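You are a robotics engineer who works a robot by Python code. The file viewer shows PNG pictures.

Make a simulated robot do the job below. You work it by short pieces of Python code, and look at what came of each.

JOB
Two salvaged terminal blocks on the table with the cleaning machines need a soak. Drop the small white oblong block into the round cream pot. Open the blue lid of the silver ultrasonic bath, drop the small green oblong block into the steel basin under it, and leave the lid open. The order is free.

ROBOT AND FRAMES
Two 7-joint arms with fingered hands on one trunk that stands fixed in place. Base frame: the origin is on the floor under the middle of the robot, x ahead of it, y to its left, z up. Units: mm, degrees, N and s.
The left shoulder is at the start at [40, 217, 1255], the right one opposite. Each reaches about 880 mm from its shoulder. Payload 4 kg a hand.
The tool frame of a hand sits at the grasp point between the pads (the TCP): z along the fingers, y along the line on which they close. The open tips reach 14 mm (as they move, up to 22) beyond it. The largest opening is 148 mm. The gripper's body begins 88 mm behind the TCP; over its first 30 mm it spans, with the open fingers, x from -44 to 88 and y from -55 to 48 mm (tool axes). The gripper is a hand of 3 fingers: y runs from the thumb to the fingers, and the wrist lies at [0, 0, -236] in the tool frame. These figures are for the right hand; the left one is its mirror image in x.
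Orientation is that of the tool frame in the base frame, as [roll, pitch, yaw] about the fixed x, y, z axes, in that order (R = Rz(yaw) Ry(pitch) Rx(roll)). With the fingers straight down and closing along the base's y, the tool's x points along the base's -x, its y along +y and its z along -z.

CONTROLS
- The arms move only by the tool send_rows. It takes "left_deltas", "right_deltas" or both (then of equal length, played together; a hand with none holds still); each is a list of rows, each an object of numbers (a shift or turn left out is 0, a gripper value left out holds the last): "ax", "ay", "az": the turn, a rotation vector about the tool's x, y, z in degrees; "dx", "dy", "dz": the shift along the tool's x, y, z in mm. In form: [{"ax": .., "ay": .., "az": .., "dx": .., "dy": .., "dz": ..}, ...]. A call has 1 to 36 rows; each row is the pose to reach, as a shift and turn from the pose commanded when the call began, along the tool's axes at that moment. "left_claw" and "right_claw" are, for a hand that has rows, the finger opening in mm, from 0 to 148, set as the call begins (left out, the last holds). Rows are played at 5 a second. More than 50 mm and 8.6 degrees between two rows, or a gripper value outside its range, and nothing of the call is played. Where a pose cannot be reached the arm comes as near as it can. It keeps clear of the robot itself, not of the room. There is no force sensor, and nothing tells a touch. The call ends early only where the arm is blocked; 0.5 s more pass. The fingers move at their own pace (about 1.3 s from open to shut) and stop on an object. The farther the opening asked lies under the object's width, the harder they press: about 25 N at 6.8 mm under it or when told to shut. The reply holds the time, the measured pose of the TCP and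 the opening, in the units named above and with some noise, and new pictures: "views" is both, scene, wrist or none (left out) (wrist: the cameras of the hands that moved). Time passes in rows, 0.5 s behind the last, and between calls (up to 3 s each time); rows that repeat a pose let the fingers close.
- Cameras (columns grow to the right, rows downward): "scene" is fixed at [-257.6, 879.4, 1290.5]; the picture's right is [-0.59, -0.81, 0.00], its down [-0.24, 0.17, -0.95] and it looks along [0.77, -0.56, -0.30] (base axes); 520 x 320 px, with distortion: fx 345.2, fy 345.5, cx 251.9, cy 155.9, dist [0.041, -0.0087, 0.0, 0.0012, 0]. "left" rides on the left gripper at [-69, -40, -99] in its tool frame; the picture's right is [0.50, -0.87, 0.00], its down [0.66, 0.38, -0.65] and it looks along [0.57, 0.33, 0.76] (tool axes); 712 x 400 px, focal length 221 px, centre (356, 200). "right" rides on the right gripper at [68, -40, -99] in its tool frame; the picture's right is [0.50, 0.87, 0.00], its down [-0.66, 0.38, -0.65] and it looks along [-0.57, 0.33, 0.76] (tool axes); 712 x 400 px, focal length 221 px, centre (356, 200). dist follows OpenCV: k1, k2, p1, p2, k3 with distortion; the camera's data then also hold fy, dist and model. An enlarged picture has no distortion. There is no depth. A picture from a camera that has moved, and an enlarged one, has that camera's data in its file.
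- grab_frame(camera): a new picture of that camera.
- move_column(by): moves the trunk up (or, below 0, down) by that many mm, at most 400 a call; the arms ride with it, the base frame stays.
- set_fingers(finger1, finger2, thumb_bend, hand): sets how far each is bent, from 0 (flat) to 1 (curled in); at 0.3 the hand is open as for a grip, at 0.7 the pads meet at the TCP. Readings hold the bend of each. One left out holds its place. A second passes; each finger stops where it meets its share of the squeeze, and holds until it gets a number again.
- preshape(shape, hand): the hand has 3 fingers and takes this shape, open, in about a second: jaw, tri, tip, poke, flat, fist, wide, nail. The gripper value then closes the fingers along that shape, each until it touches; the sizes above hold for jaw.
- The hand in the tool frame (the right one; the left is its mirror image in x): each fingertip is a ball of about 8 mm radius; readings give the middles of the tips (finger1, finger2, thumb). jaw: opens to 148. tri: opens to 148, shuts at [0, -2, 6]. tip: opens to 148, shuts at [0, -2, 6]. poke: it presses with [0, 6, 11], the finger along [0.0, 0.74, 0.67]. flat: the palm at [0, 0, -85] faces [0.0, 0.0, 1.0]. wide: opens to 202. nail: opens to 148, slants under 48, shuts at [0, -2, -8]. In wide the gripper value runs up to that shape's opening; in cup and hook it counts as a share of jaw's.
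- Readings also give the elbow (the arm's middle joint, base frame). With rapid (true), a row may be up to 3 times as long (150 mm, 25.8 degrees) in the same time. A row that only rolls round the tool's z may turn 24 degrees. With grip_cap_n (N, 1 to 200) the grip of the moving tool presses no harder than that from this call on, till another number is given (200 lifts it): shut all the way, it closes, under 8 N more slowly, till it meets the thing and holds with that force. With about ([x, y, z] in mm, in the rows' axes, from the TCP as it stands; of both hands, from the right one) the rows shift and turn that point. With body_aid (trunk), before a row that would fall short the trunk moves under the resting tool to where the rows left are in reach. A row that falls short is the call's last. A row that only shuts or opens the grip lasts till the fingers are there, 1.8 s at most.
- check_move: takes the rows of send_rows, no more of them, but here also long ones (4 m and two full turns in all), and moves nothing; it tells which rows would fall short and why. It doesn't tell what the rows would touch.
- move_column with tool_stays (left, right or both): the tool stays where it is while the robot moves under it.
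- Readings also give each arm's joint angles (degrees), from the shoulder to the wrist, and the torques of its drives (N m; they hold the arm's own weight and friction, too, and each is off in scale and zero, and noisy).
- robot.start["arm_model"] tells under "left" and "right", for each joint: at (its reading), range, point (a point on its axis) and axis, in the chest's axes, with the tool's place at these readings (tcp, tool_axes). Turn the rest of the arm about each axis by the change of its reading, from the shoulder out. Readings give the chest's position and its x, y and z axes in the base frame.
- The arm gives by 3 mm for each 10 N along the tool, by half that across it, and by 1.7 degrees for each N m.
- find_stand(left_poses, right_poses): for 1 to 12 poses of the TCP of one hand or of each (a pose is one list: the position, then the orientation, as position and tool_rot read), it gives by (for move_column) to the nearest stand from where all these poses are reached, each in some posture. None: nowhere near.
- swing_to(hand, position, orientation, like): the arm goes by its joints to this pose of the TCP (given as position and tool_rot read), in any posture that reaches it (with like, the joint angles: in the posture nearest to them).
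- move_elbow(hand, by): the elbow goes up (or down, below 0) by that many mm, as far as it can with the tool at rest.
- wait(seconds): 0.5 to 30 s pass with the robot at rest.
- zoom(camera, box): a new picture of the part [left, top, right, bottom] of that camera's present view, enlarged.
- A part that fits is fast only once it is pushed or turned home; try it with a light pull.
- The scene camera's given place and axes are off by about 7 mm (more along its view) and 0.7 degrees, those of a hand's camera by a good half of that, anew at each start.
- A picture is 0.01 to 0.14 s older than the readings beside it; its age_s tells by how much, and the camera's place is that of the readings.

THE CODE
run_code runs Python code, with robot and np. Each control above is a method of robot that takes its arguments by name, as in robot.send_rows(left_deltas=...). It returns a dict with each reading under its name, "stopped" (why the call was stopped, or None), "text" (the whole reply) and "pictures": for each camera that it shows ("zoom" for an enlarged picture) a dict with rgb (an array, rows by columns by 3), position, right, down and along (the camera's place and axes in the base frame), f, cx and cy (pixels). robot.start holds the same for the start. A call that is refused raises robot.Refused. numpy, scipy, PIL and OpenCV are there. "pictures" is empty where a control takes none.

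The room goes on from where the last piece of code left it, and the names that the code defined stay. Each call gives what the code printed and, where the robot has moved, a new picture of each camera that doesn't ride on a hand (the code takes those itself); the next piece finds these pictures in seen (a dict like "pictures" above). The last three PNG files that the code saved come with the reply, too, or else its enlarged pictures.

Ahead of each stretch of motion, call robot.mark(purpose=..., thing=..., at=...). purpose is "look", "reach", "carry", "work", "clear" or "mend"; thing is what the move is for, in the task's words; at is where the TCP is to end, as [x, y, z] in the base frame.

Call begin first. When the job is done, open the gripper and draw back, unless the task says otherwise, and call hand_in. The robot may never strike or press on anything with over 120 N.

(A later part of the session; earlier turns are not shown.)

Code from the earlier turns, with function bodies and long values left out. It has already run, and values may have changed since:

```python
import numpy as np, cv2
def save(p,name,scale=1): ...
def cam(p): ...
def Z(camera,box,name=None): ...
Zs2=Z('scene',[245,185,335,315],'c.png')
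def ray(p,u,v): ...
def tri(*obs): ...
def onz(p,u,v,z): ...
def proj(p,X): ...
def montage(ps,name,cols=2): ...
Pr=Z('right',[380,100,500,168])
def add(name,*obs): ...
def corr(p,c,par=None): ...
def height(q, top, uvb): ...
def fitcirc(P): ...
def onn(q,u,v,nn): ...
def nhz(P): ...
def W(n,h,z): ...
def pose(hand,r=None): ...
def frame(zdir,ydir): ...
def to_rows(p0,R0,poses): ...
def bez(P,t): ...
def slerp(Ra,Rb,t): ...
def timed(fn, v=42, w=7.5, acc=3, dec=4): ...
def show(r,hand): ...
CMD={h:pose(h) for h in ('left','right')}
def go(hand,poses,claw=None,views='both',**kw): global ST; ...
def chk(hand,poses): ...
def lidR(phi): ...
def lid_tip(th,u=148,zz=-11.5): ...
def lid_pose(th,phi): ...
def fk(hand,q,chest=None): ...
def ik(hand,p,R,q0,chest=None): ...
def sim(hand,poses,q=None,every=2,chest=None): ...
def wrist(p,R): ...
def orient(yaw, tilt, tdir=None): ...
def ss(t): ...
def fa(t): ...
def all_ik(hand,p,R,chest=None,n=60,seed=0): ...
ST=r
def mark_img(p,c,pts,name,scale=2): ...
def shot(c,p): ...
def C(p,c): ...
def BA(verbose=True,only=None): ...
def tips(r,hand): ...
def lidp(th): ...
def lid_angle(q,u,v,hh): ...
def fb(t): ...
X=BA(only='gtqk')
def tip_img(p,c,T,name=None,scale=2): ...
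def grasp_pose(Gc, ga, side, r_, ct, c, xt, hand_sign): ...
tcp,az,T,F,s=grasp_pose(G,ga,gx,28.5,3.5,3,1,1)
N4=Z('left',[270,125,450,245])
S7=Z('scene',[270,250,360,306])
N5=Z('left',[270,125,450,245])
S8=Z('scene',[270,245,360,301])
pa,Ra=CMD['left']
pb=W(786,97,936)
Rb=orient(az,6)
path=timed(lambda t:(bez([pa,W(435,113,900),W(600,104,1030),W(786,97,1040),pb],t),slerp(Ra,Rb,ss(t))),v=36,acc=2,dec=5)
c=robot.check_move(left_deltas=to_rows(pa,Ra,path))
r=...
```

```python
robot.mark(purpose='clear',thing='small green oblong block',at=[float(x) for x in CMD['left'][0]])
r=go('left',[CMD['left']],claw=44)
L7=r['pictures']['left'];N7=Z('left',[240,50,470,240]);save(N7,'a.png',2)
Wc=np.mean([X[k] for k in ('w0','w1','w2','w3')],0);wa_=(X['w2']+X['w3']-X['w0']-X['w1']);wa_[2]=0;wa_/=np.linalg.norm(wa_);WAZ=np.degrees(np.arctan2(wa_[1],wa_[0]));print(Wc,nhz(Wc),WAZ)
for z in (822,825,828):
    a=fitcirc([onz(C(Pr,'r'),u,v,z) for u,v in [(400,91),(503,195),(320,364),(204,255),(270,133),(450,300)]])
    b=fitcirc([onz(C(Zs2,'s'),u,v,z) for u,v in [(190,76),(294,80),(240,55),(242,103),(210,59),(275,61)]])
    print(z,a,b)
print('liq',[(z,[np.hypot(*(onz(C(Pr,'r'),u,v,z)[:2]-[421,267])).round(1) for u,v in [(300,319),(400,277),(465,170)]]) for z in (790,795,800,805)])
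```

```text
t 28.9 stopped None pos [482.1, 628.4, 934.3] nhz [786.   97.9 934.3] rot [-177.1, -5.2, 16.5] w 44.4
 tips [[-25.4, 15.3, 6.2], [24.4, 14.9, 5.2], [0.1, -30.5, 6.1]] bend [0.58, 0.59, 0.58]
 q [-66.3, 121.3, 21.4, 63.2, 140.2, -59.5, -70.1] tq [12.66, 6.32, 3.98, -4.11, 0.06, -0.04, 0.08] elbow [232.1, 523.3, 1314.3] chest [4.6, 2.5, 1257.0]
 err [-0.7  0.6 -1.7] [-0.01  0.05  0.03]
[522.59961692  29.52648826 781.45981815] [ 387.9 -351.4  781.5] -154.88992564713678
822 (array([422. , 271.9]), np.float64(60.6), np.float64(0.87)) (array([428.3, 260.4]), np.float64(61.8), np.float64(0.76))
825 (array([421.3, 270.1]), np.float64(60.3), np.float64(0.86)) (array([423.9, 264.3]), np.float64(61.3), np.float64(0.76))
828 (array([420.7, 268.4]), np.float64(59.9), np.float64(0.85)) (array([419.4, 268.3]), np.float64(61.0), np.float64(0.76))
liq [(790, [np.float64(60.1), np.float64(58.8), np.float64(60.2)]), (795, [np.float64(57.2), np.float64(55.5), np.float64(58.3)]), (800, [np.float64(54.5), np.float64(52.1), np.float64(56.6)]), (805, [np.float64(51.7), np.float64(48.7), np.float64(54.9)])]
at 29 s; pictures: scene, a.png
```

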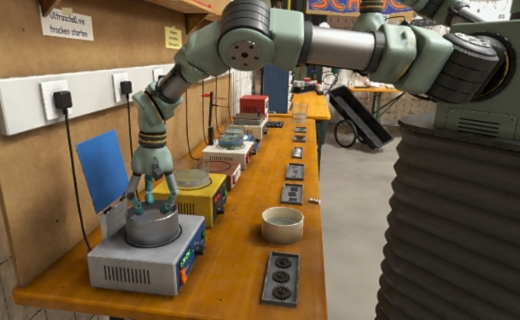

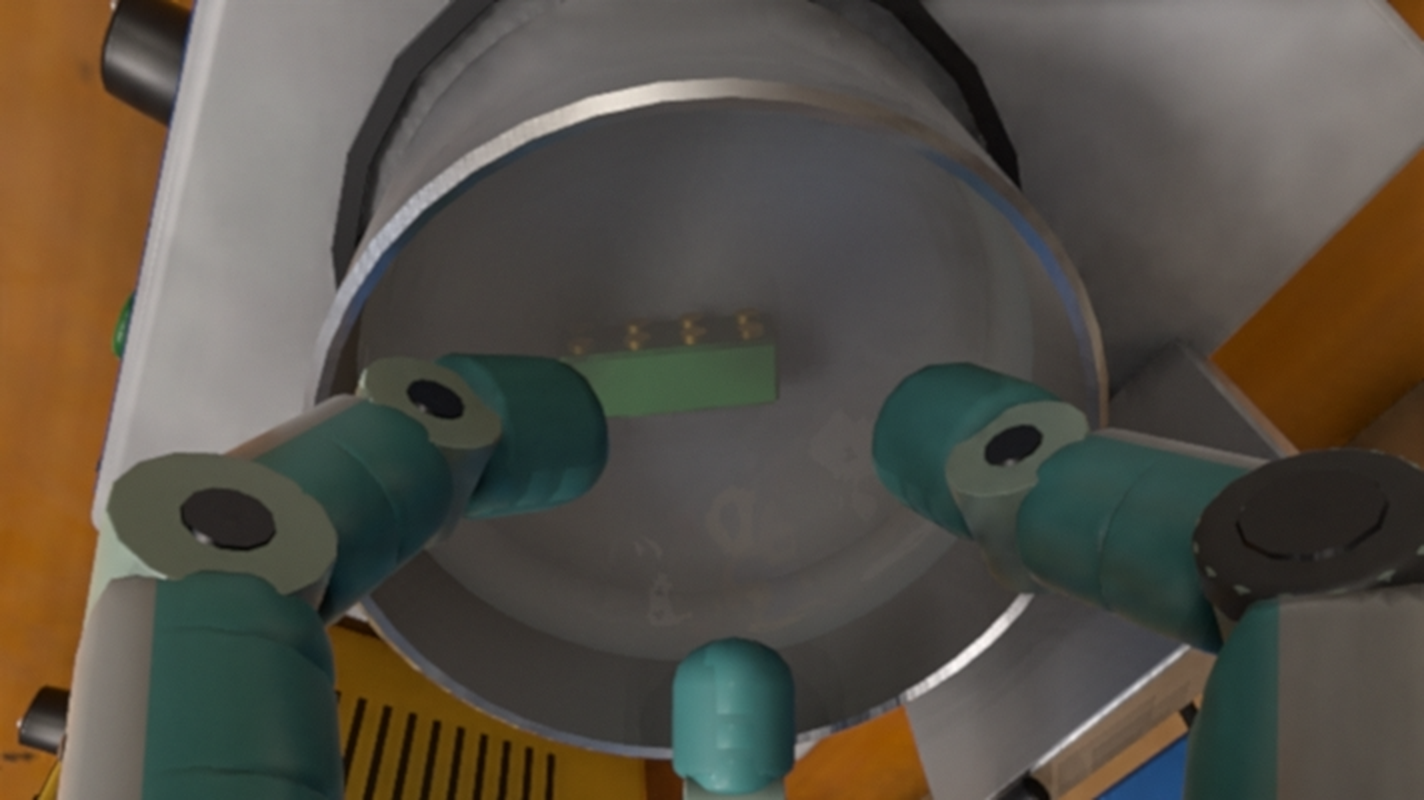

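```python
pa,Ra=CMD['left'];pe=W(570,170,1050)
back=timed(lambda t:(bez([pa,W(783,97,1020),W(700,120,1045),pe],t),Ra),v=40,acc=2,dec=3)
chk('left',back);sim('left',back,every=3)
CMD['right']=pose('right');print(CMD['right'][0],robot.start['right_position'])
pa,Ra=CMD['right'];PC=np.array([420.5,268.3,828.])
for waz in (WAZ,WAZ+120):
    print('thumb az',waz)
    Rw=orient(waz,0);pw=np.r_[Wc[:2],787.]+wa_*6
    phw=pw+[0,0,50]
    pth=timed(lambda t:(bez([pa,pa+[70,5,-120],phw+[0,0,120],phw],t),slerp(Ra,Rw,t/0.85)),v=46,acc=2,dec=4)
    q=sim('right',pth+[(pw,Rw)],every=3);chk('right',pth+[(pw,Rw)])
    d=PC-np.array([40,-217,0]);d[2]=0;d/=np.linalg.norm(d)
    Rp=orient(waz+20,10,d)
    car=timed(lambda t:(bez([pw,pw+[0,0,120],PC+[0,0,110],PC+[0,0,12]],t),slerp(Rw,Rp,t)))
    sim('right',car,q,every=3);chk('right',pth[2::2]+[(pw,Rw)]+car)
```

```text
10 rows: every row is in reach
left fingertips at the last pose, as now bent (base frame): [[259.0, 504.0, 1041.0], [308.0, 519.0, 1047.0], [271.0, 554.0, 1046.0]]
0 [784.9  97.2 948.5] [-66. 122.  22.  62. 141. -61. -70.] 0.0 elbow [ 235.  522. 1316.]
3 [ 726.5  114.5 1022.2] [-36. 117.   5.  85. 132. -67. -55.] 0.0 elbow [ 162.  542. 1377.]
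6 [ 622.7  150.2 1046.5] [ -3. 120. -25. 112. 123. -61. -45.] 0.0 elbow [  76.  539. 1429.]
9 [ 570.  170. 1050.] [  7. 125. -37. 123. 118. -55. -42.] 0.0 elbow [  41.  527. 1455.]
[ 382.4   14.4 1236.1] [382.0, 14.8, 1236.2]
thumb az -154.88992564713678
0 [ 283.8 -266.7 1224.3] [ 116.   12.  -85.  100. -102.  117.  144.] 0.0 elbow [ 365. -260. 1421.]
3 [ 323.1 -300.4 1123.2] [ 104.   11.  -90.   97. -111.  111.  163.] 0.0 elbow [ 393. -256. 1348.]
6 [ 359.3 -330.6 1002. ] [  81.    9.  -81.   88. -139.  120.  172.] 0.0 elbow [ 403. -241. 1208.]
9 [ 379.3 -346.9  891.3] [  62.    3.  -68.   73. -164.  124.  172.] 8.0 elbow [ 371. -206. 1099.]
12 [ 382.3 -349.3  837. ] [  58.    1.  -68.   66. -164.  116.  172.] 8.2 elbow [ 357. -195. 1074.]
13 [ 382.3 -349.3  787. ] [  54.   -1.  -68.   58. -164.  107.  172.] 7.8 elbow [ 343. -182. 1054.]
14 rows: right hand would fall short: row 10, 11, 12, 13, 14 (row 10: joint 5, 7 at its end (1 is at the shoulder); short by 18.0 mm and 4.0 degrees; another posture of the arm reaches the last pose; with body_aid the robot looks for a place from which the rows are in reach)
right fingertips at the last pose, as now bent (base frame): [[524.0, 109.0, 782.0], [585.0, -20.0, 782.0], [443.0, -8.0, 782.0]]
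0 [ 382.6 -348.8  797.1] [  55.   -0.  -68.   60. -164.  109.  172.] 7.6 elbow [ 345. -186. 1057.]
3 [ 403.3 -301.2  867.7] [  60.   -2.  -70.   70. -164.  118.  172.] 10.1 elbow [ 361. -173. 1085.]
6 [ 449.6 -195.2  898.2] [  62.  -16.  -72.   63. -164.  117.  172.] 16.3 elbow [ 349.  -87. 1108.]
9 [ 483.9 -116.4  863.2] [  56.  -23.  -72.   57. -164.  104.  172.] 22.3 elbow [ 316.  -47. 1086.]
11 [ 486.3 -111.1  840. ] [  54.  -23.  -73.   56. -164.   99.  172.] 22.2 elbow [ 308.  -46. 1073.]
19 rows: right hand would fall short: row 5, 6, 7, 8, 9, 10, 11, 12, 13, 14, 15, 16, 17, 18, 19 (row 5: joint 5, 7 at its end (1 is at the shoulder); short by 29.0 mm and 3.0 degrees; the last pose is in reach with the trunk moved by -150.0 mm; with body_aid the robot looks for a place from which the rows are in reach)
right fingertips at the last pose, as now bent (base frame): [[399.0, 347.0, 844.0], [500.0, 247.0, 841.0], [364.0, 212.0, 821.0]]
thumb az -34.88992564713678
0 [ 284.1 -266.9 1223.8] [ 116.   12.  -85.  100. -102.  117.  139.] 0.0 elbow [ 365. -260. 1421.]
3 [ 323.3 -300.5 1122.8] [ 106.   11.  -93.   97. -108.  107.  122.] 0.0 elbow [ 390. -255. 1359.]
6 [ 358.8 -330.2 1003.8] [  95.    8. -101.   88. -113.   96.  102.] 0.0 elbow [ 405. -239. 1286.]
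9 [ 379.6 -347.2  887.9] [  84.    4. -107.   75. -116.   85.   82.] 0.0 elbow [ 404. -215. 1212.]
12 [ 382.3 -349.3  837. ] [  79.    2. -109.   69. -117.   81.   81.] 0.0 elbow [ 397. -203. 1177.]
13 [ 382.3 -349.3  787. ] [  73.    0. -110.   62. -118.   77.   79.] 0.0 elbow [ 387. -190. 1142.]
14 rows: every row is in reach
right fingertips at the last pose, as now bent (base frame): [[443.0, -8.0, 782.0], [524.0, 109.0, 782.0], [585.0, -20.0, 782.0]]
0 [ 382.6 -348.8  797.1] [  74.    1. -109.   64. -118.   77.   79.] 0.0 elbow [ 390. -193. 1149.]
3 [ 403.3 -301.2  867.7] [  81.   -1. -108.   74. -119.   81.   83.] 0.0 elbow [ 400. -181. 1195.]
6 [ 449.6 -195.2  898.2] [  83.  -14. -106.   70. -119.   83.   85.] 0.0 elbow [ 384.  -99. 1207.]
9 [ 483.9 -116.4  863.2] [  65.  -23.  -90.   59. -147.   93.   72.] 5.0 elbow [ 336.  -45. 1124.]
11 [ 486.3 -111.1  840. ] [  62.  -23.  -90.   58. -149.   90.   71.] 7.4 elbow [ 327.  -45. 1106.]
19 rows: right hand would fall short: row 17, 18, 19 (row 17: joint 2 at its end (1 is at the shoulder); short by 11.0 mm and 1.0 degrees; the last pose is in reach with the trunk moved by -150.0 mm; with body_aid the robot looks for a place from which the rows are in reach)
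right fingertips at the last pose, as now bent (base frame): [[364.0, 212.0, 821.0], [399.0, 347.0, 844.0], [500.0, 247.0, 841.0]]
at 29 s; pictures: scene
```

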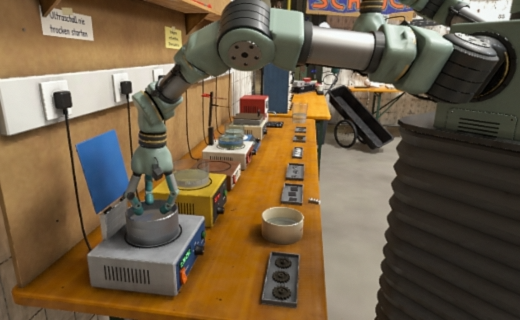

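```python
pa,Ra=CMD['left']
def segd(P,a,b):
    t=np.clip((P-a)@(b-a)/((b-a)@(b-a)),0,1);return np.linalg.norm(P-a-t*(b-a))
RT=tips(ST,'right');print([t.round(0) for t in RT],ST['right_position'])
def sim2(poses,q=None,every=3):
    q=np.array(ST['left_joint angles'] if q is None else q,float)
    for i,(p,R) in enumerate(poses):
        q,e=ik('left',p,R,q)
        if i%every==0 or i==len(poses)-1:
            pts=fk('left',q)[2];print(i,nhz(p),q.round(0),round(e,1),'elbow',pts[3].round(0),'gap',round(min(min(segd(t,pts[k],pts[k+1]) for k in range(1,6)) for t in RT)))
    return q
for waz in (WAZ+360,WAZ+240):
    print('thumb az',waz)
    Rw=orient(waz,0);pw=np.r_[Wc[:2],787.]+wa_*6;phw=pw+[0,0,45]
    pth=timed(lambda t:(bez([pa,W(783,97,1050),W(600,60,1020),W(430,-250,900),phw+[0,0,50],phw],t),slerp(Ra,Rw,ss((t-0.1)/0.85))),v=46,acc=2,dec=4)
    q=sim2(pth+[(pw,Rw)]);chk('left',pth+[(pw,Rw)])
    Rp=orient(waz-25,0)
    car=timed(lambda t:(bez([pw,pw+[0,0,110],PC+[0,0,80],PC+[0,0,8]],t),slerp(Rw,Rp,t)))
    sim2(car,q);chk('left',pth[1::2]+[(pw,Rw)]+car)
```

```text
[array([ 311.,   56., 1231.]), array([ 453.,   56., 1230.]), array([ 382.,  -67., 1230.])] [382.4, 14.4, 1236.1]
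thumb az 205.11007435286322
0 [784.2  96.7 950.8] [-65. 122.  21.  63. 141. -62. -70.] 0.0 elbow [ 234.  522. 1318.] gap 317
3 [698.   49.7 999.2] [-44. 126.   6.  91. 131. -56. -41.] 0.0 elbow [ 212.  510. 1395.] gap 317
6 [599.6 -39.  979.7] [-47. 146.   2. 107. 129. -36.  -5.] 0.0 elbow [ 282.  422. 1442.] gap 312
9 [ 519.3 -133.6  947.5] [-61. 147.  27. 110. 114. -50.  50.] 0.0 elbow [ 328.  404. 1388.] gap 213
12 [ 451.9 -229.3  911.1] [-66. 147.  36. 114. 102. -41.  82.] 57.8 elbow [ 338.  401. 1366.] gap 179
15 [ 398.2 -318.8  869.7] [-66. 147.  36. 116.  92. -27. 106.] 140.7 elbow [ 338.  401. 1366.] gap 175
18 [ 382.3 -349.3  832. ] [-66. 147.  34. 117.  86. -22. 114.] 185.7 elbow [ 338.  402. 1365.] gap 183
19 [ 382.3 -349.3  787. ] [-66. 147.  30. 118.  80. -19. 117.] 216.3 elbow [ 338.  403. 1364.] gap 200
20 rows: left hand would fall short: row 11, 12, 13, 14, 15, 16, 17, 18, 19, 20 (row 11: joint 1, 2 at its end (1 is at the shoulder); short by 5.0 mm and 1.0 degrees; another posture of the arm reaches the last pose; with body_aid the robot looks for a place from which the rows are in reach)
left fingertips at the last pose, as now bent (base frame): [[542.0, 10.0, 781.0], [520.0, 57.0, 782.0], [490.0, 14.0, 781.0]]
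0 [ 382.6 -348.7  796.5] [-66. 147.  31. 118.  81. -19. 115.] 209.2 elbow [ 338.  403. 1364.] gap 197
3 [ 404.1 -299.5  858.9] [-66. 147.  33. 117.  90. -26. 104.] 134.4 elbow [ 338.  402. 1365.] gap 186
6 [ 448.5 -197.7  881.6] [-66. 147.  29. 116.  95. -34.  94.] 56.4 elbow [ 338.  404. 1363.] gap 208
9 [ 482.8 -118.9  856.6] [-66. 147.  17. 116.  89. -28.  84.] 32.7 elbow [ 336.  408. 1360.] gap 265
11 [ 486.3 -111.1  836. ] [-66. 147.  14. 116.  84. -23.  83.] 45.5 elbow [ 335.  410. 1359.] gap 283
22 rows: left hand would fall short: row 6, 7, 8, 9, 10, 11, 12, 13, 14, 15, 16, 17, 18, 19, 20, 21, 22 (row 6: joint 1, 2 at its end (1 is at the shoulder); short by 47.0 mm and 8.0 degrees; another posture of the arm reaches the last pose; with body_aid the robot looks for a place from which the rows are in reach)
left fingertips at the last pose, as now bent (base frame): [[435.0, 242.0, 830.0], [435.0, 294.0, 831.0], [390.0, 268.0, 830.0]]
thumb az 85.11007435286322
0 [784.2  96.6 951.1] [-65. 122.  21.  63. 141. -62. -70.] 0.0 elbow [ 234.  522. 1318.] gap 317
3 [696.   48.2 999.1] [-44. 124.   9.  91. 129. -58. -49.] 0.0 elbow [ 205.  517. 1388.] gap 317
6 [595.9 -42.8 978.5] [-48. 137.  12. 108. 120. -46. -30.] 0.0 elbow [ 262.  462. 1417.] gap 316
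9 [ 511.  -144.5  943.5] [-62. 147.  29. 111. 111. -49. -10.] 0.0 elbow [ 331.  403. 1382.] gap 205
12 [ 437.2 -252.3  901.7] [-66. 147.  36. 115.  98. -36.  -7.] 75.9 elbow [ 338.  401. 1366.] gap 178
15 [ 387.9 -338.2  855.4] [-66. 147.  36. 117.  89. -25.  -7.] 162.9 elbow [ 338.  401. 1366.] gap 176
18 [ 382.3 -349.3  787. ] [-66. 147.  30. 118.  80. -19.  -3.] 216.3 elbow [ 338.  403. 1364.] gap 200
19 rows: left hand would fall short: row 11, 12, 13, 14, 15, 16, 17, 18, 19 (row 11: joint 1, 2 at its end (1 is at the shoulder); short by 18.0 mm and 1.0 degrees; another posture of the arm reaches the last pose; with body_aid the robot looks for a place from which the rows are in reach)
left fingertips at the last pose, as now bent (base frame): [[490.0, 14.0, 781.0], [542.0, 10.0, 782.0], [520.0, 57.0, 781.0]]
0 [ 382.6 -348.7  796.5] [-66. 147.  31. 118.  81. -19.  -5.] 209.2 elbow [ 338.  403. 1364.] gap 197
3 [ 404.1 -299.5  858.9] [-66. 147.  33. 117.  90. -26. -16.] 134.4 elbow [ 338.  402. 1365.] gap 186
6 [ 448.5 -197.7  881.6] [-66. 147.  29. 116.  95. -34. -26.] 56.4 elbow [ 338.  404. 1363.] gap 208
9 [ 482.8 -118.9  856.6] [-66. 147.  17. 116.  89. -28. -36.] 32.7 elbow [ 336.  408. 1360.] gap 265
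11 [ 486.3 -111.1  836. ] [-66. 147.  14. 116.  84. -23. -37.] 45.5 elbow [ 335.  410. 1359.] gap 283
22 rows: left hand would fall short: row 6, 7, 8, 9, 10, 11, 12, 13, 14, 15, 16, 17, 18, 19, 20, 21, 22 (row 6: joint 1, 2 at its end (1 is at the shoulder); short by 64.0 mm and 3.0 degrees; another posture of the arm reaches the last pose; with body_aid the robot looks for a place from which the rows are in reach)
left fingertips at the last pose, as now bent (base frame): [[390.0, 268.0, 830.0], [436.0, 242.0, 831.0], [435.0, 294.0, 830.0]]
at 29 s; pictures: scene
```

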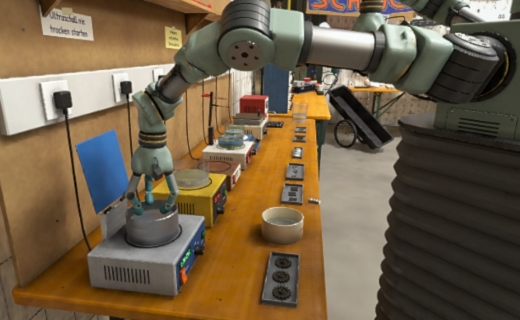

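```python
pa,Ra=CMD['right'];ch=np.array(ST['chest position'])
d=PC-np.array([40,-217,0]);d[2]=0;d/=np.linalg.norm(d);DR=d
for dz,waz,tilt,dy in [(0,WAZ+120,18,25),(0,WAZ+120,24,25),(-120,WAZ+120,8,25),(-120,WAZ,8,35),(-200,WAZ,8,35)]:
    print('trunk',dz,'thumb az',waz,'tilt',tilt)
    c=ch+[0,0,dz];p0=pa+[0,0,dz]
    Rw=orient(waz,0);pw=np.r_[Wc[:2],787.]+wa_*6;phw=pw+[0,0,45]
    pth=timed(lambda t:(bez([p0,p0+[70,5,-80],phw+[0,0,100],phw],t),slerp(Ra,Rw,t/0.85)),v=46,acc=2,dec=4)
    q=sim('right',pth+[(pw,Rw)],every=99,chest=c)
    Rp=orient(waz+dy,tilt,d)
    car=timed(lambda t:(bez([pw,pw+[0,0,120],PC+[0,0,90],PC+[0,0,14]-5*d],t),slerp(Rw,Rp,t)))
    sim('right',car,q,every=4,chest=c)
    if dz==0: chk('right',pth[2::2]+[(pw,Rw)]+car)
```

```text
trunk 0 thumb az -34.88992564713678 tilt 18
0 [ 284.5 -267.2 1226.8] [ 117.   12.  -85.   99. -102.  117.  138.] 0.0 elbow [ 364. -260. 1423.]
13 [ 382.3 -349.3  787. ] [  73.    0. -109.   62. -118.   77.   79.] 0.0 elbow [ 387. -190. 1142.]
0 [ 382.5 -348.8  796.7] [  74.    1. -109.   64. -119.   77.   80.] 0.0 elbow [ 390. -194. 1149.]
4 [ 416.8 -269.6  878.7] [  82.   -3. -107.   78. -122.   79.   87.] 0.0 elbow [ 399. -170. 1198.]
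8 [ 472.8 -136.4  877.1] [  79.  -19. -107.   70. -128.   75.   89.] 0.0 elbow [ 369.  -71. 1184.]
11 [ 481.3 -111.6  842. ] [  74.  -21. -110.   67. -132.   69.   89.] 0.0 elbow [ 354.  -57. 1156.]
19 rows: every row is in reach
right fingertips at the last pose, as now bent (base frame): [[368.0, 206.0, 812.0], [388.0, 341.0, 851.0], [498.0, 250.0, 850.0]]
trunk 0 thumb az -34.88992564713678 tilt 24
0 [ 284.5 -267.2 1226.8] [ 117.   12.  -85.   99. -102.  117.  138.] 0.0 elbow [ 364. -260. 1423.]
13 [ 382.3 -349.3  787. ] [  73.    0. -109.   62. -118.   77.   79.] 0.0 elbow [ 387. -190. 1142.]
0 [ 382.5 -348.8  796.7] [  74.    1. -109.   64. -119.   77.   80.] 0.0 elbow [ 390. -195. 1149.]
4 [ 416.8 -269.6  878.7] [  81.   -1. -106.   81. -124.   78.   90.] 0.0 elbow [ 400. -179. 1196.]
8 [ 472.8 -136.4  877.1] [  78.  -16. -107.   76. -134.   73.   96.] 0.0 elbow [ 374.  -86. 1179.]
11 [ 481.3 -111.6  842. ] [  73.  -18. -110.   74. -141.   66.   98.] 0.0 elbow [ 360.  -75. 1148.]
19 rows: every row is in reach
right fingertips at the last pose, as now bent (base frame): [[370.0, 208.0, 804.0], [388.0, 340.0, 856.0], [497.0, 249.0, 854.0]]
trunk -120 thumb az -34.88992564713678 tilt 8
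0 [ 284.4 -267.1 1107.4] [ 117.   12.  -85.   99. -102.  117.  138.] 0.0 elbow [ 364. -260. 1304.]
12 [ 382.3 -349.3  787. ] [  86.    5. -106.   76. -115.   87.   81.] 0.0 elbow [ 405. -216. 1103.]
0 [ 382.5 -348.8  796.7] [  87.    5. -106.   77. -115.   88.   81.] 0.0 elbow [ 406. -218. 1110.]
4 [ 416.8 -269.6  878.7] [  94.   -3. -102.   79. -112.   92.   79.] 0.0 elbow [ 403. -167. 1161.]
8 [ 472.8 -136.4  877.1] [  93.  -22. -100.   66. -113.   90.   76.] 0.0 elbow [ 368.  -52. 1152.]
11 [ 481.3 -111.6  842. ] [  80.  -23.  -90.   66. -135.   99.   68.] 4.2 elbow [ 360.  -46. 1081.]
trunk -120 thumb az -154.88992564713678 tilt 8
0 [ 283.7 -266.6 1108.5] [ 117.   12.  -85.   99. -102.  118.  143.] 0.0 elbow [ 364. -260. 1303.]
13 [ 382.3 -349.3  787. ] [  64.    3.  -68.   73. -164.  126.  172.] 6.2 elbow [ 375. -207.  988.]
0 [ 382.5 -348.8  796.7] [  65.    3.  -68.   75. -164.  127.  172.] 4.4 elbow [ 377. -209.  993.]
4 [ 416.8 -269.6  878.7] [  73.   -5.  -70.   79. -162.  132.  170.] 0.0 elbow [ 389. -157. 1043.]
8 [ 472.8 -136.4  877.1] [  74.  -23.  -73.   66. -160.  122.  168.] 0.0 elbow [ 355.  -47. 1056.]
11 [ 481.3 -111.6  842. ] [  74.  -23.  -82.   66. -148.  108.  172.] 5.5 elbow [ 353.  -46. 1053.]
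trunk -200 thumb az -154.88992564713678 tilt 8
0 [ 283.7 -266.5 1028.8] [ 117.   12.  -85.   99. -102.  118.  143.] 0.0 elbow [ 364. -260. 1224.]
13 [ 382.3 -349.3  787. ] [  72.    4.  -67.   79. -164.  136.  172.] 0.2 elbow [ 392. -213.  954.]
0 [ 382.5 -348.8  796.7] [  73.    4.  -67.   80. -163.  137.  171.] 0.0 elbow [ 394. -213.  960.]
4 [ 416.8 -269.6  878.7] [  82.   -6.  -67.   78. -159.  140.  166.] 0.0 elbow [ 399. -153. 1020.]
8 [ 472.8 -136.4  877.1] [  86.  -23.  -74.   65. -147.  123.  170.] 0.0 elbow [ 365.  -47. 1047.]
11 [ 481.3 -111.6  842. ] [  85.  -23.  -80.   67. -140.  111.  172.] 6.1 elbow [ 364.  -46. 1035.]
at 29 s; pictures: scene
```

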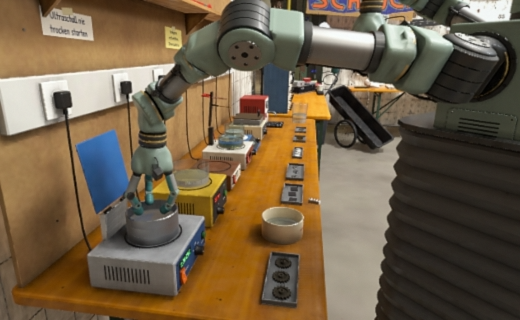

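```python
robot.mark(purpose='clear',thing='steel basin of the ultrasonic bath',at=[float(x) for x in back[-1][0]])
r=go('left',back)
save(r['pictures']['left'],'a.png',2)
CMD['right']=pose('right');pa,Ra=CMD['right']
Rw=orient(WAZ+120,0);pw=np.r_[Wc[:2],787.]+wa_*6;phw=pw+[0,0,48]
pth=timed(lambda t:(bez([pa,pa+[70,5,-120],phw+[0,0,120],phw],t),slerp(Ra,Rw,t/0.85)),v=46,acc=2,dec=4)
for dy in (0,-15):
    Rp=orient(WAZ+120+dy,19,DR)
    car=timed(lambda t:(bez([pw,pw+[0,0,120],PC+[0,0,90],PC+[0,0,14]],t),slerp(Rw,Rp,t)))
    chk('right',pth[2::2]+[(pw,Rw)]+car)
```

```text
t 31.8 stopped None pos [281.1, 524.2, 1052.2] nhz [ 570.6  167.9 1052.2] rot [-177.1, -5.2, 16.5] w 44.7
 tips [[-25.4, 15.3, 6.2], [26.2, 15.0, 5.4], [0.1, -30.5, 6.1]] bend [0.58, 0.58, 0.58]
 q [10.9, 123.7, -37.1, 124.0, 118.0, -59.5, -39.9] tq [3.4, 14.58, 4.94, -2.17, 0.13, -0.13, 0.08] elbow [28.5, 532.4, 1444.8] chest [2.9, 2.2, 1253.7]
 err [ 2.  -1.   2.2] [-0.01  0.05  0.03]
19 rows: every row is in reach
right fingertips at the last pose, as now bent (base frame): [[350.0, 237.0, 814.0], [426.0, 348.0, 860.0], [489.0, 222.0, 839.0]]
19 rows: every row is in reach
right fingertips at the last pose, as now bent (base frame): [[343.0, 257.0, 818.0], [447.0, 343.0, 863.0], [475.0, 207.0, 832.0]]
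at 32 s; pictures: scene, a.png
```

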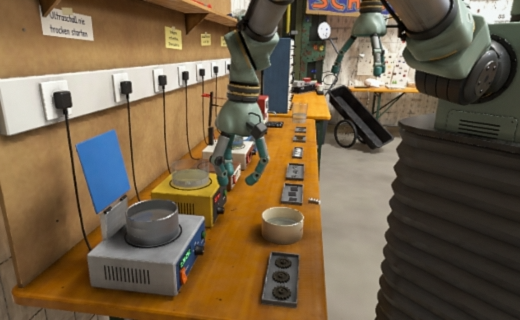

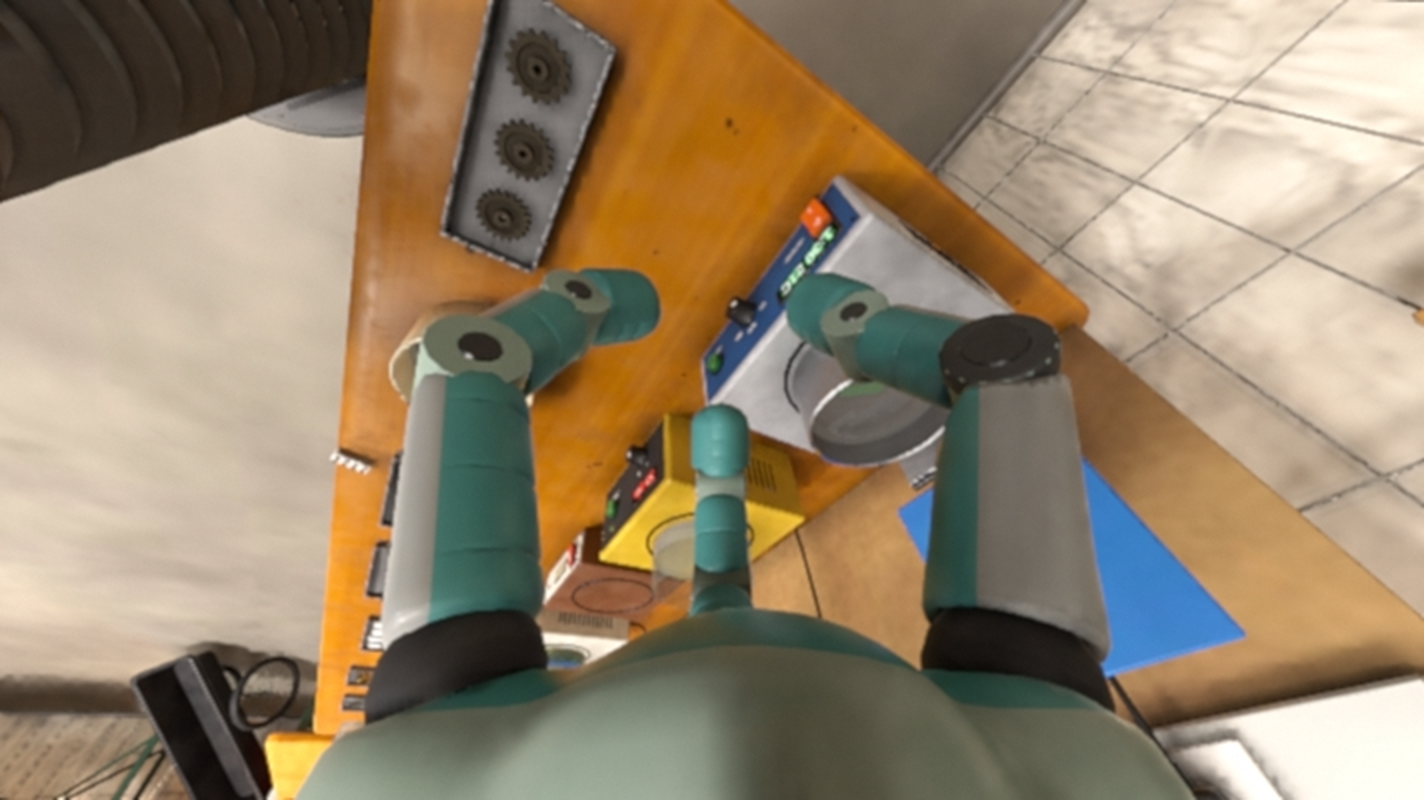

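```python
CMD['right']=pose('right');pa,Ra=CMD['right']
pth=timed(lambda t:(bez([pa,pa+[70,5,-120],phw+[0,0,120],phw],t),slerp(Ra,Rw,t/0.85)),v=46,acc=2,dec=4)
robot.mark(purpose='reach',thing='small white oblong block',at=[float(x) for x in pw])
r=go('right',pth,claw=38)
print([nhz(t) for t in tips(r,'right')])
R1p=r['pictures']['right'];save(R1p,'a.png',2)
u,v=proj(C(R1p,'r'),Wc);print(u,v)
O1=Z('right',[int(u-80),int(v-45),int(u+80),int(v+45)]);mark_img(O1,'r',X,'b.png')
S10=Z('scene',[265,160,365,222]);tip_img(S10,'s',tips(r,'right'),'c.png');
```

```text
t 35.3 stopped None pos [518.4, 27.8, 833.0] nhz [ 383.8 -349.6  833. ] rot [180.0, 0.3, -124.7] w 39.1
 tips [[23.0, 12.3, 6.2], [-22.6, 13.3, 6.2], [0.1, -27.1, 5.8]] bend [0.6, 0.6, 0.59]
 q [78.9, 3.1, -108.4, 70.2, -117.6, 80.6, 81.5] tq [18.47, -2.24, 6.87, 0.54, 0.07, 0.01, -0.14] elbow [397.4, -207.7, 1178.3] chest [3.4, 2.4, 1253.7]
 err [ 1.2  0.8 -2. ] [ 0.25 -0.17  0.19]
[array([ 359. , -341.5,  826.7]), array([ 403.8, -332.6,  826.9]), array([ 388.3, -376.3,  827.2])]
352.432797691464 150.85034604583893
at 35 s; pictures: scene, a.png, b.png, c.png
```

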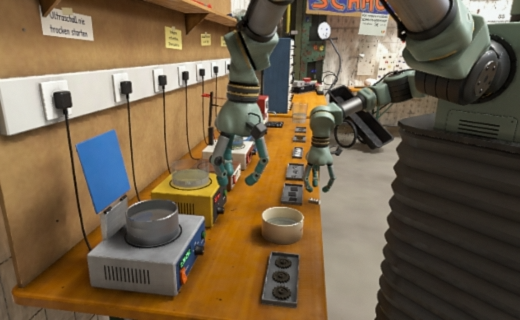

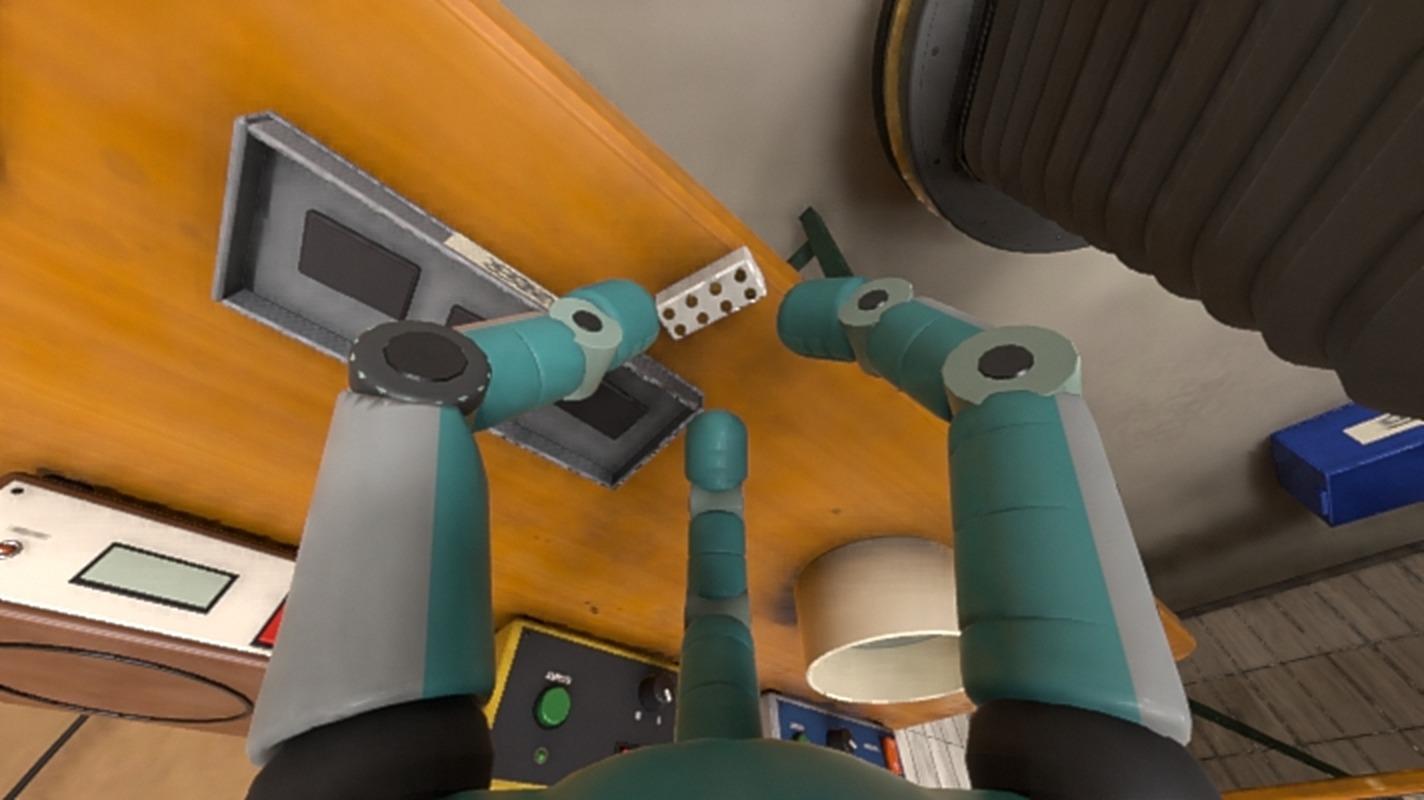

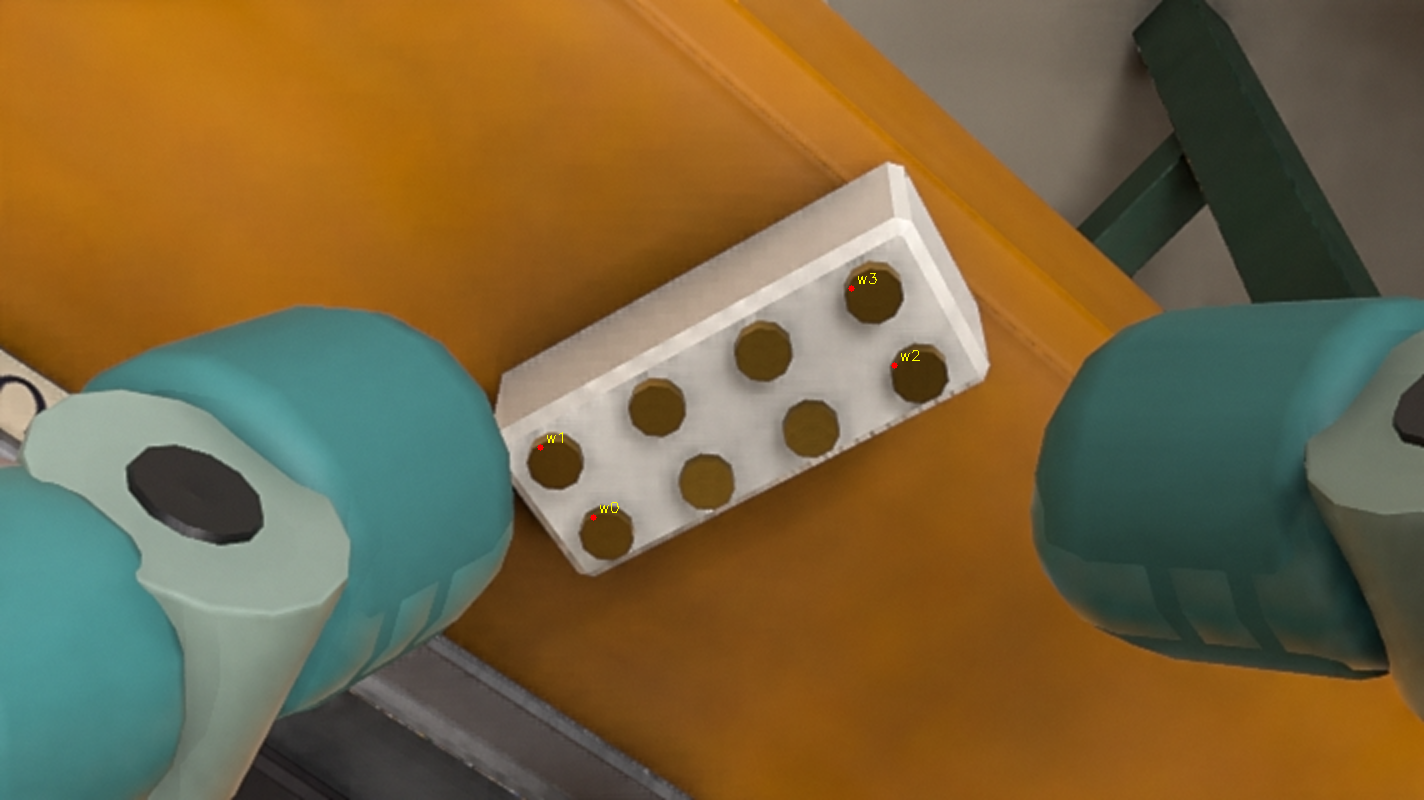

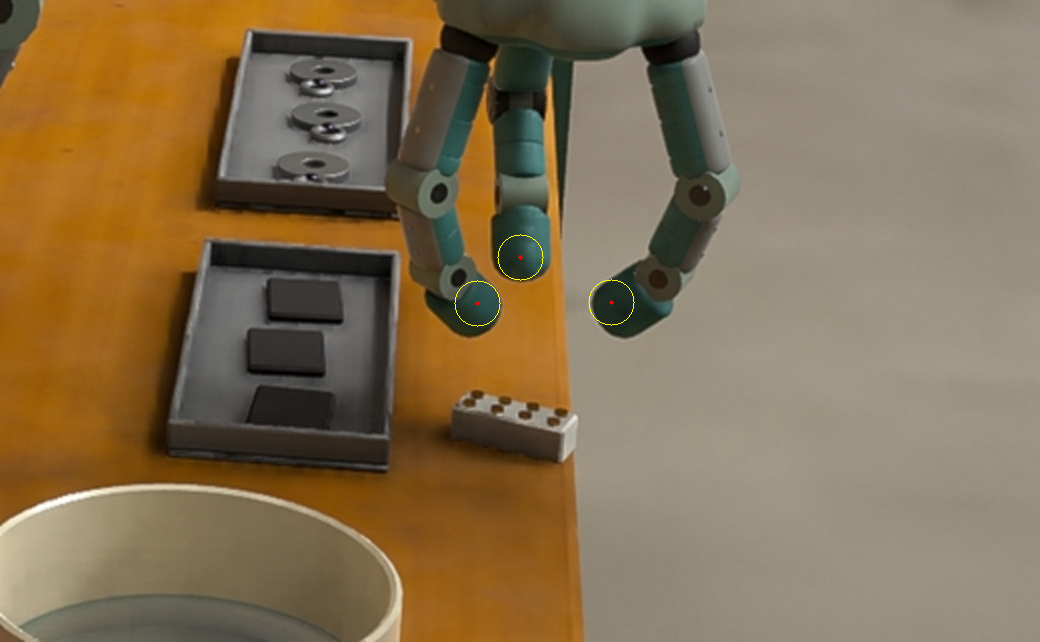

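```python
add('w0',('r',O1,303.5,267.5));add('w1',('r',O1,277.5,231.5));add('w2',('r',O1,460,188));add('w3',('r',O1,437,147.5))
X=BA(only='w')
Wc=np.mean([X[k] for k in ('w0','w1','w2','w3')],0);wa_=(X['w2']+X['w3']-X['w0']-X['w1']);wa_[2]=0;wa_/=np.linalg.norm(wa_);WAZ=np.degrees(np.arctan2(wa_[1],wa_[0]));print(Wc,nhz(Wc),WAZ)
pa,Ra=CMD['right'];Rw=orient(WAZ+120,0);pw=np.r_[Wc[:2],787.]+wa_*7;p1=pw+[-0.8,-0.5,0.6]
print(pa,p1)
if np.linalg.norm(p1[:2]-pa[:2])<8:
    path=timed(lambda t:(bez([pa,np.r_[p1[:2],818],np.r_[p1[:2],803],p1],t),slerp(Ra,Rw,t/0.6)),v=14,w=5,acc=1,dec=3)
    robot.mark(purpose='reach',thing='small white oblong block',at=[float(x) for x in pw])
    r=go('right',path)
    O2=Z('right',[270,125,450,245]);mark_img(O2,'r',X,'b.png')
    S11=Z('scene',[280,175,350,218]);tip_img(S11,'s',tips(r,'right'),'c.png')
```

```text
s [ 4.66  1.95 -2.18  0.29  0.09 -0.39]
l [-1.14  3.97 -6.41 -0.25 -0.25 -0.21]
r [-0.3  -1.74  0.54  0.11  0.01  0.01]
('l', np.float64(122.0), np.float64(379.0), np.float64(932.0)) [ 0.16  0.18 -0.04  0.    0.02  0.02]
('l', np.float64(289.0), np.float64(523.0), np.float64(1038.0)) [-0.05  0.24 -0.17 -0.07  0.   -0.05]
('l', np.float64(381.0), np.float64(289.0), np.float64(1321.0)) [-0.22 -0.1  -0.1   0.   -0.08 -0.02]
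('r', np.float64(315.0), np.float64(-26.0), np.float64(1334.0)) [ 0.08 -0.1  -0.15  0.02  0.01 -0.  ]
('r', np.float64(513.0), np.float64(-51.0), np.float64(933.0)) [-0.11 -0.07  0.19  0.01 -0.01  0.01]
w0 [533.5  40.3 781.8] [ 403.2 -351.6  781.8] [1.4 1.2 1.7] [1.9, 0.5, 0.6]
w1 [537.   32.5 782.4] [ 400.2 -359.6  782.4] [1.5 1.2 1.7] [0.4, 0.1, 0.4]
w2 [506.   27.2 782.2] [ 374.6 -341.2  782.2] [1.4 1.2 1.7] [0.4, 0.5, 0.5]
w3 [509.4  19.6 782.8] [ 371.6 -349.   782.8] [1.4 1.3 1.7] [1.2, 0.6, 0.5]
[521.46929949  29.88589118 782.31204266] [ 387.4 -350.4  782.3] -154.72861332533643
[517.16665173  26.9803364  835.        ] [514.33922848  26.39754698 787.6       ]
t 37.7 stopped None pos [514.9, 26.2, 787.5] nhz [ 380.2 -348.3  787.5] rot [179.9, 0.2, -124.6] w 39.1
 tips [[23.0, 12.3, 6.2], [-22.6, 13.3, 6.2], [0.1, -27.1, 5.8]] bend [0.6, 0.6, 0.59]
 q [74.0, 1.7, -109.4, 65.1, -118.9, 77.0, 80.6] tq [17.63, -1.39, 6.44, 1.18, 0.0, -0.08, -0.07] elbow [388.9, -197.5, 1145.0] chest [3.3, 2.4, 1253.7]
 err [ 0.6 -0.2 -0.1] [ 0.22 -0.03  0.13]
at 38 s; pictures: scene, b.png, c.png
```

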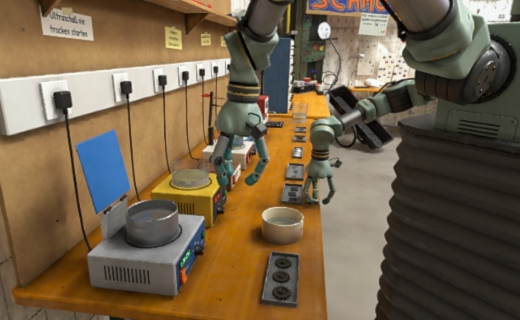

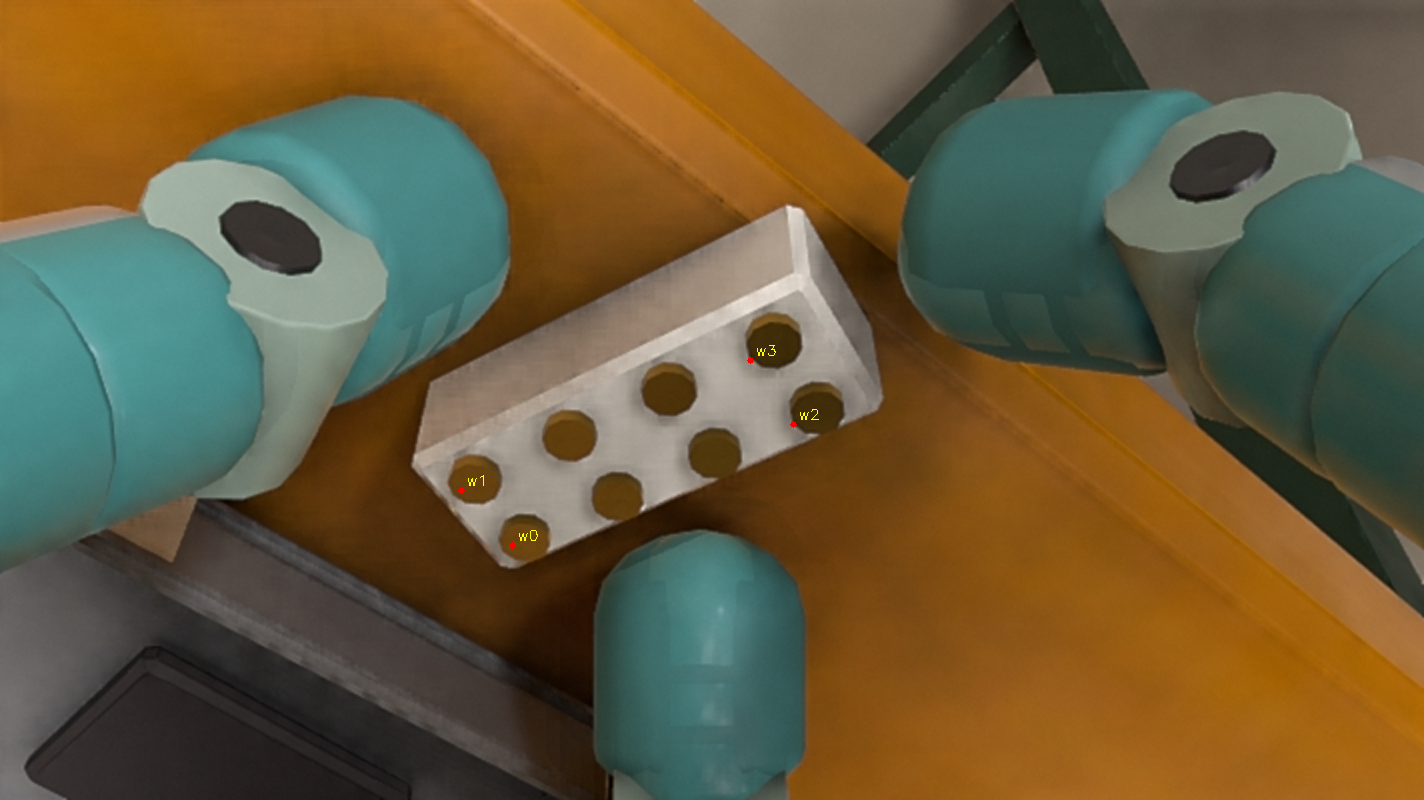

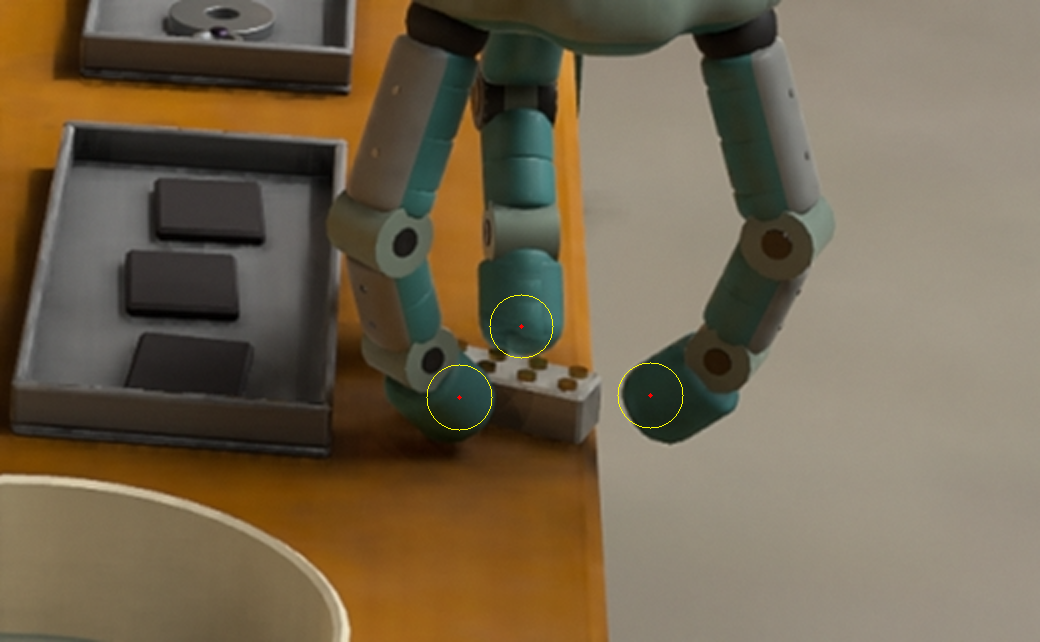

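```python
pa,Ra=CMD['right']
r=go('right',[(pa+[0,0,-1.3],Ra)]*3,claw=0,grip_cap_n=15)
O3=Z('right',[270,125,450,245]);save(O3,'b.png',2)
S12=Z('scene',[280,175,350,218]);save(S12,'c.png',2)
```

```text
t 38.9 stopped None pos [516.6, 25.9, 787.3] nhz [ 381.1 -349.7  787.3] rot [179.9, 0.2, -124.6] w 16.2
 tips [[15.1, 8.6, 6.6], [-14.8, 8.3, 6.7], [0.4, -16.1, 5.6]] bend [0.65, 0.65, 0.65]
 q [73.9, 1.5, -109.4, 64.8, -118.9, 76.9, 80.6] tq [17.57, -1.98, 6.21, 0.79, 0.05, -0.18, -0.13] elbow [390.4, -197.5, 1143.0] chest [3.2, 2.4, 1253.7]
 err [ 2.3 -0.5  1. ] [ 0.22 -0.03  0.13]
at 39 s; pictures: scene, b.png, c.png
```

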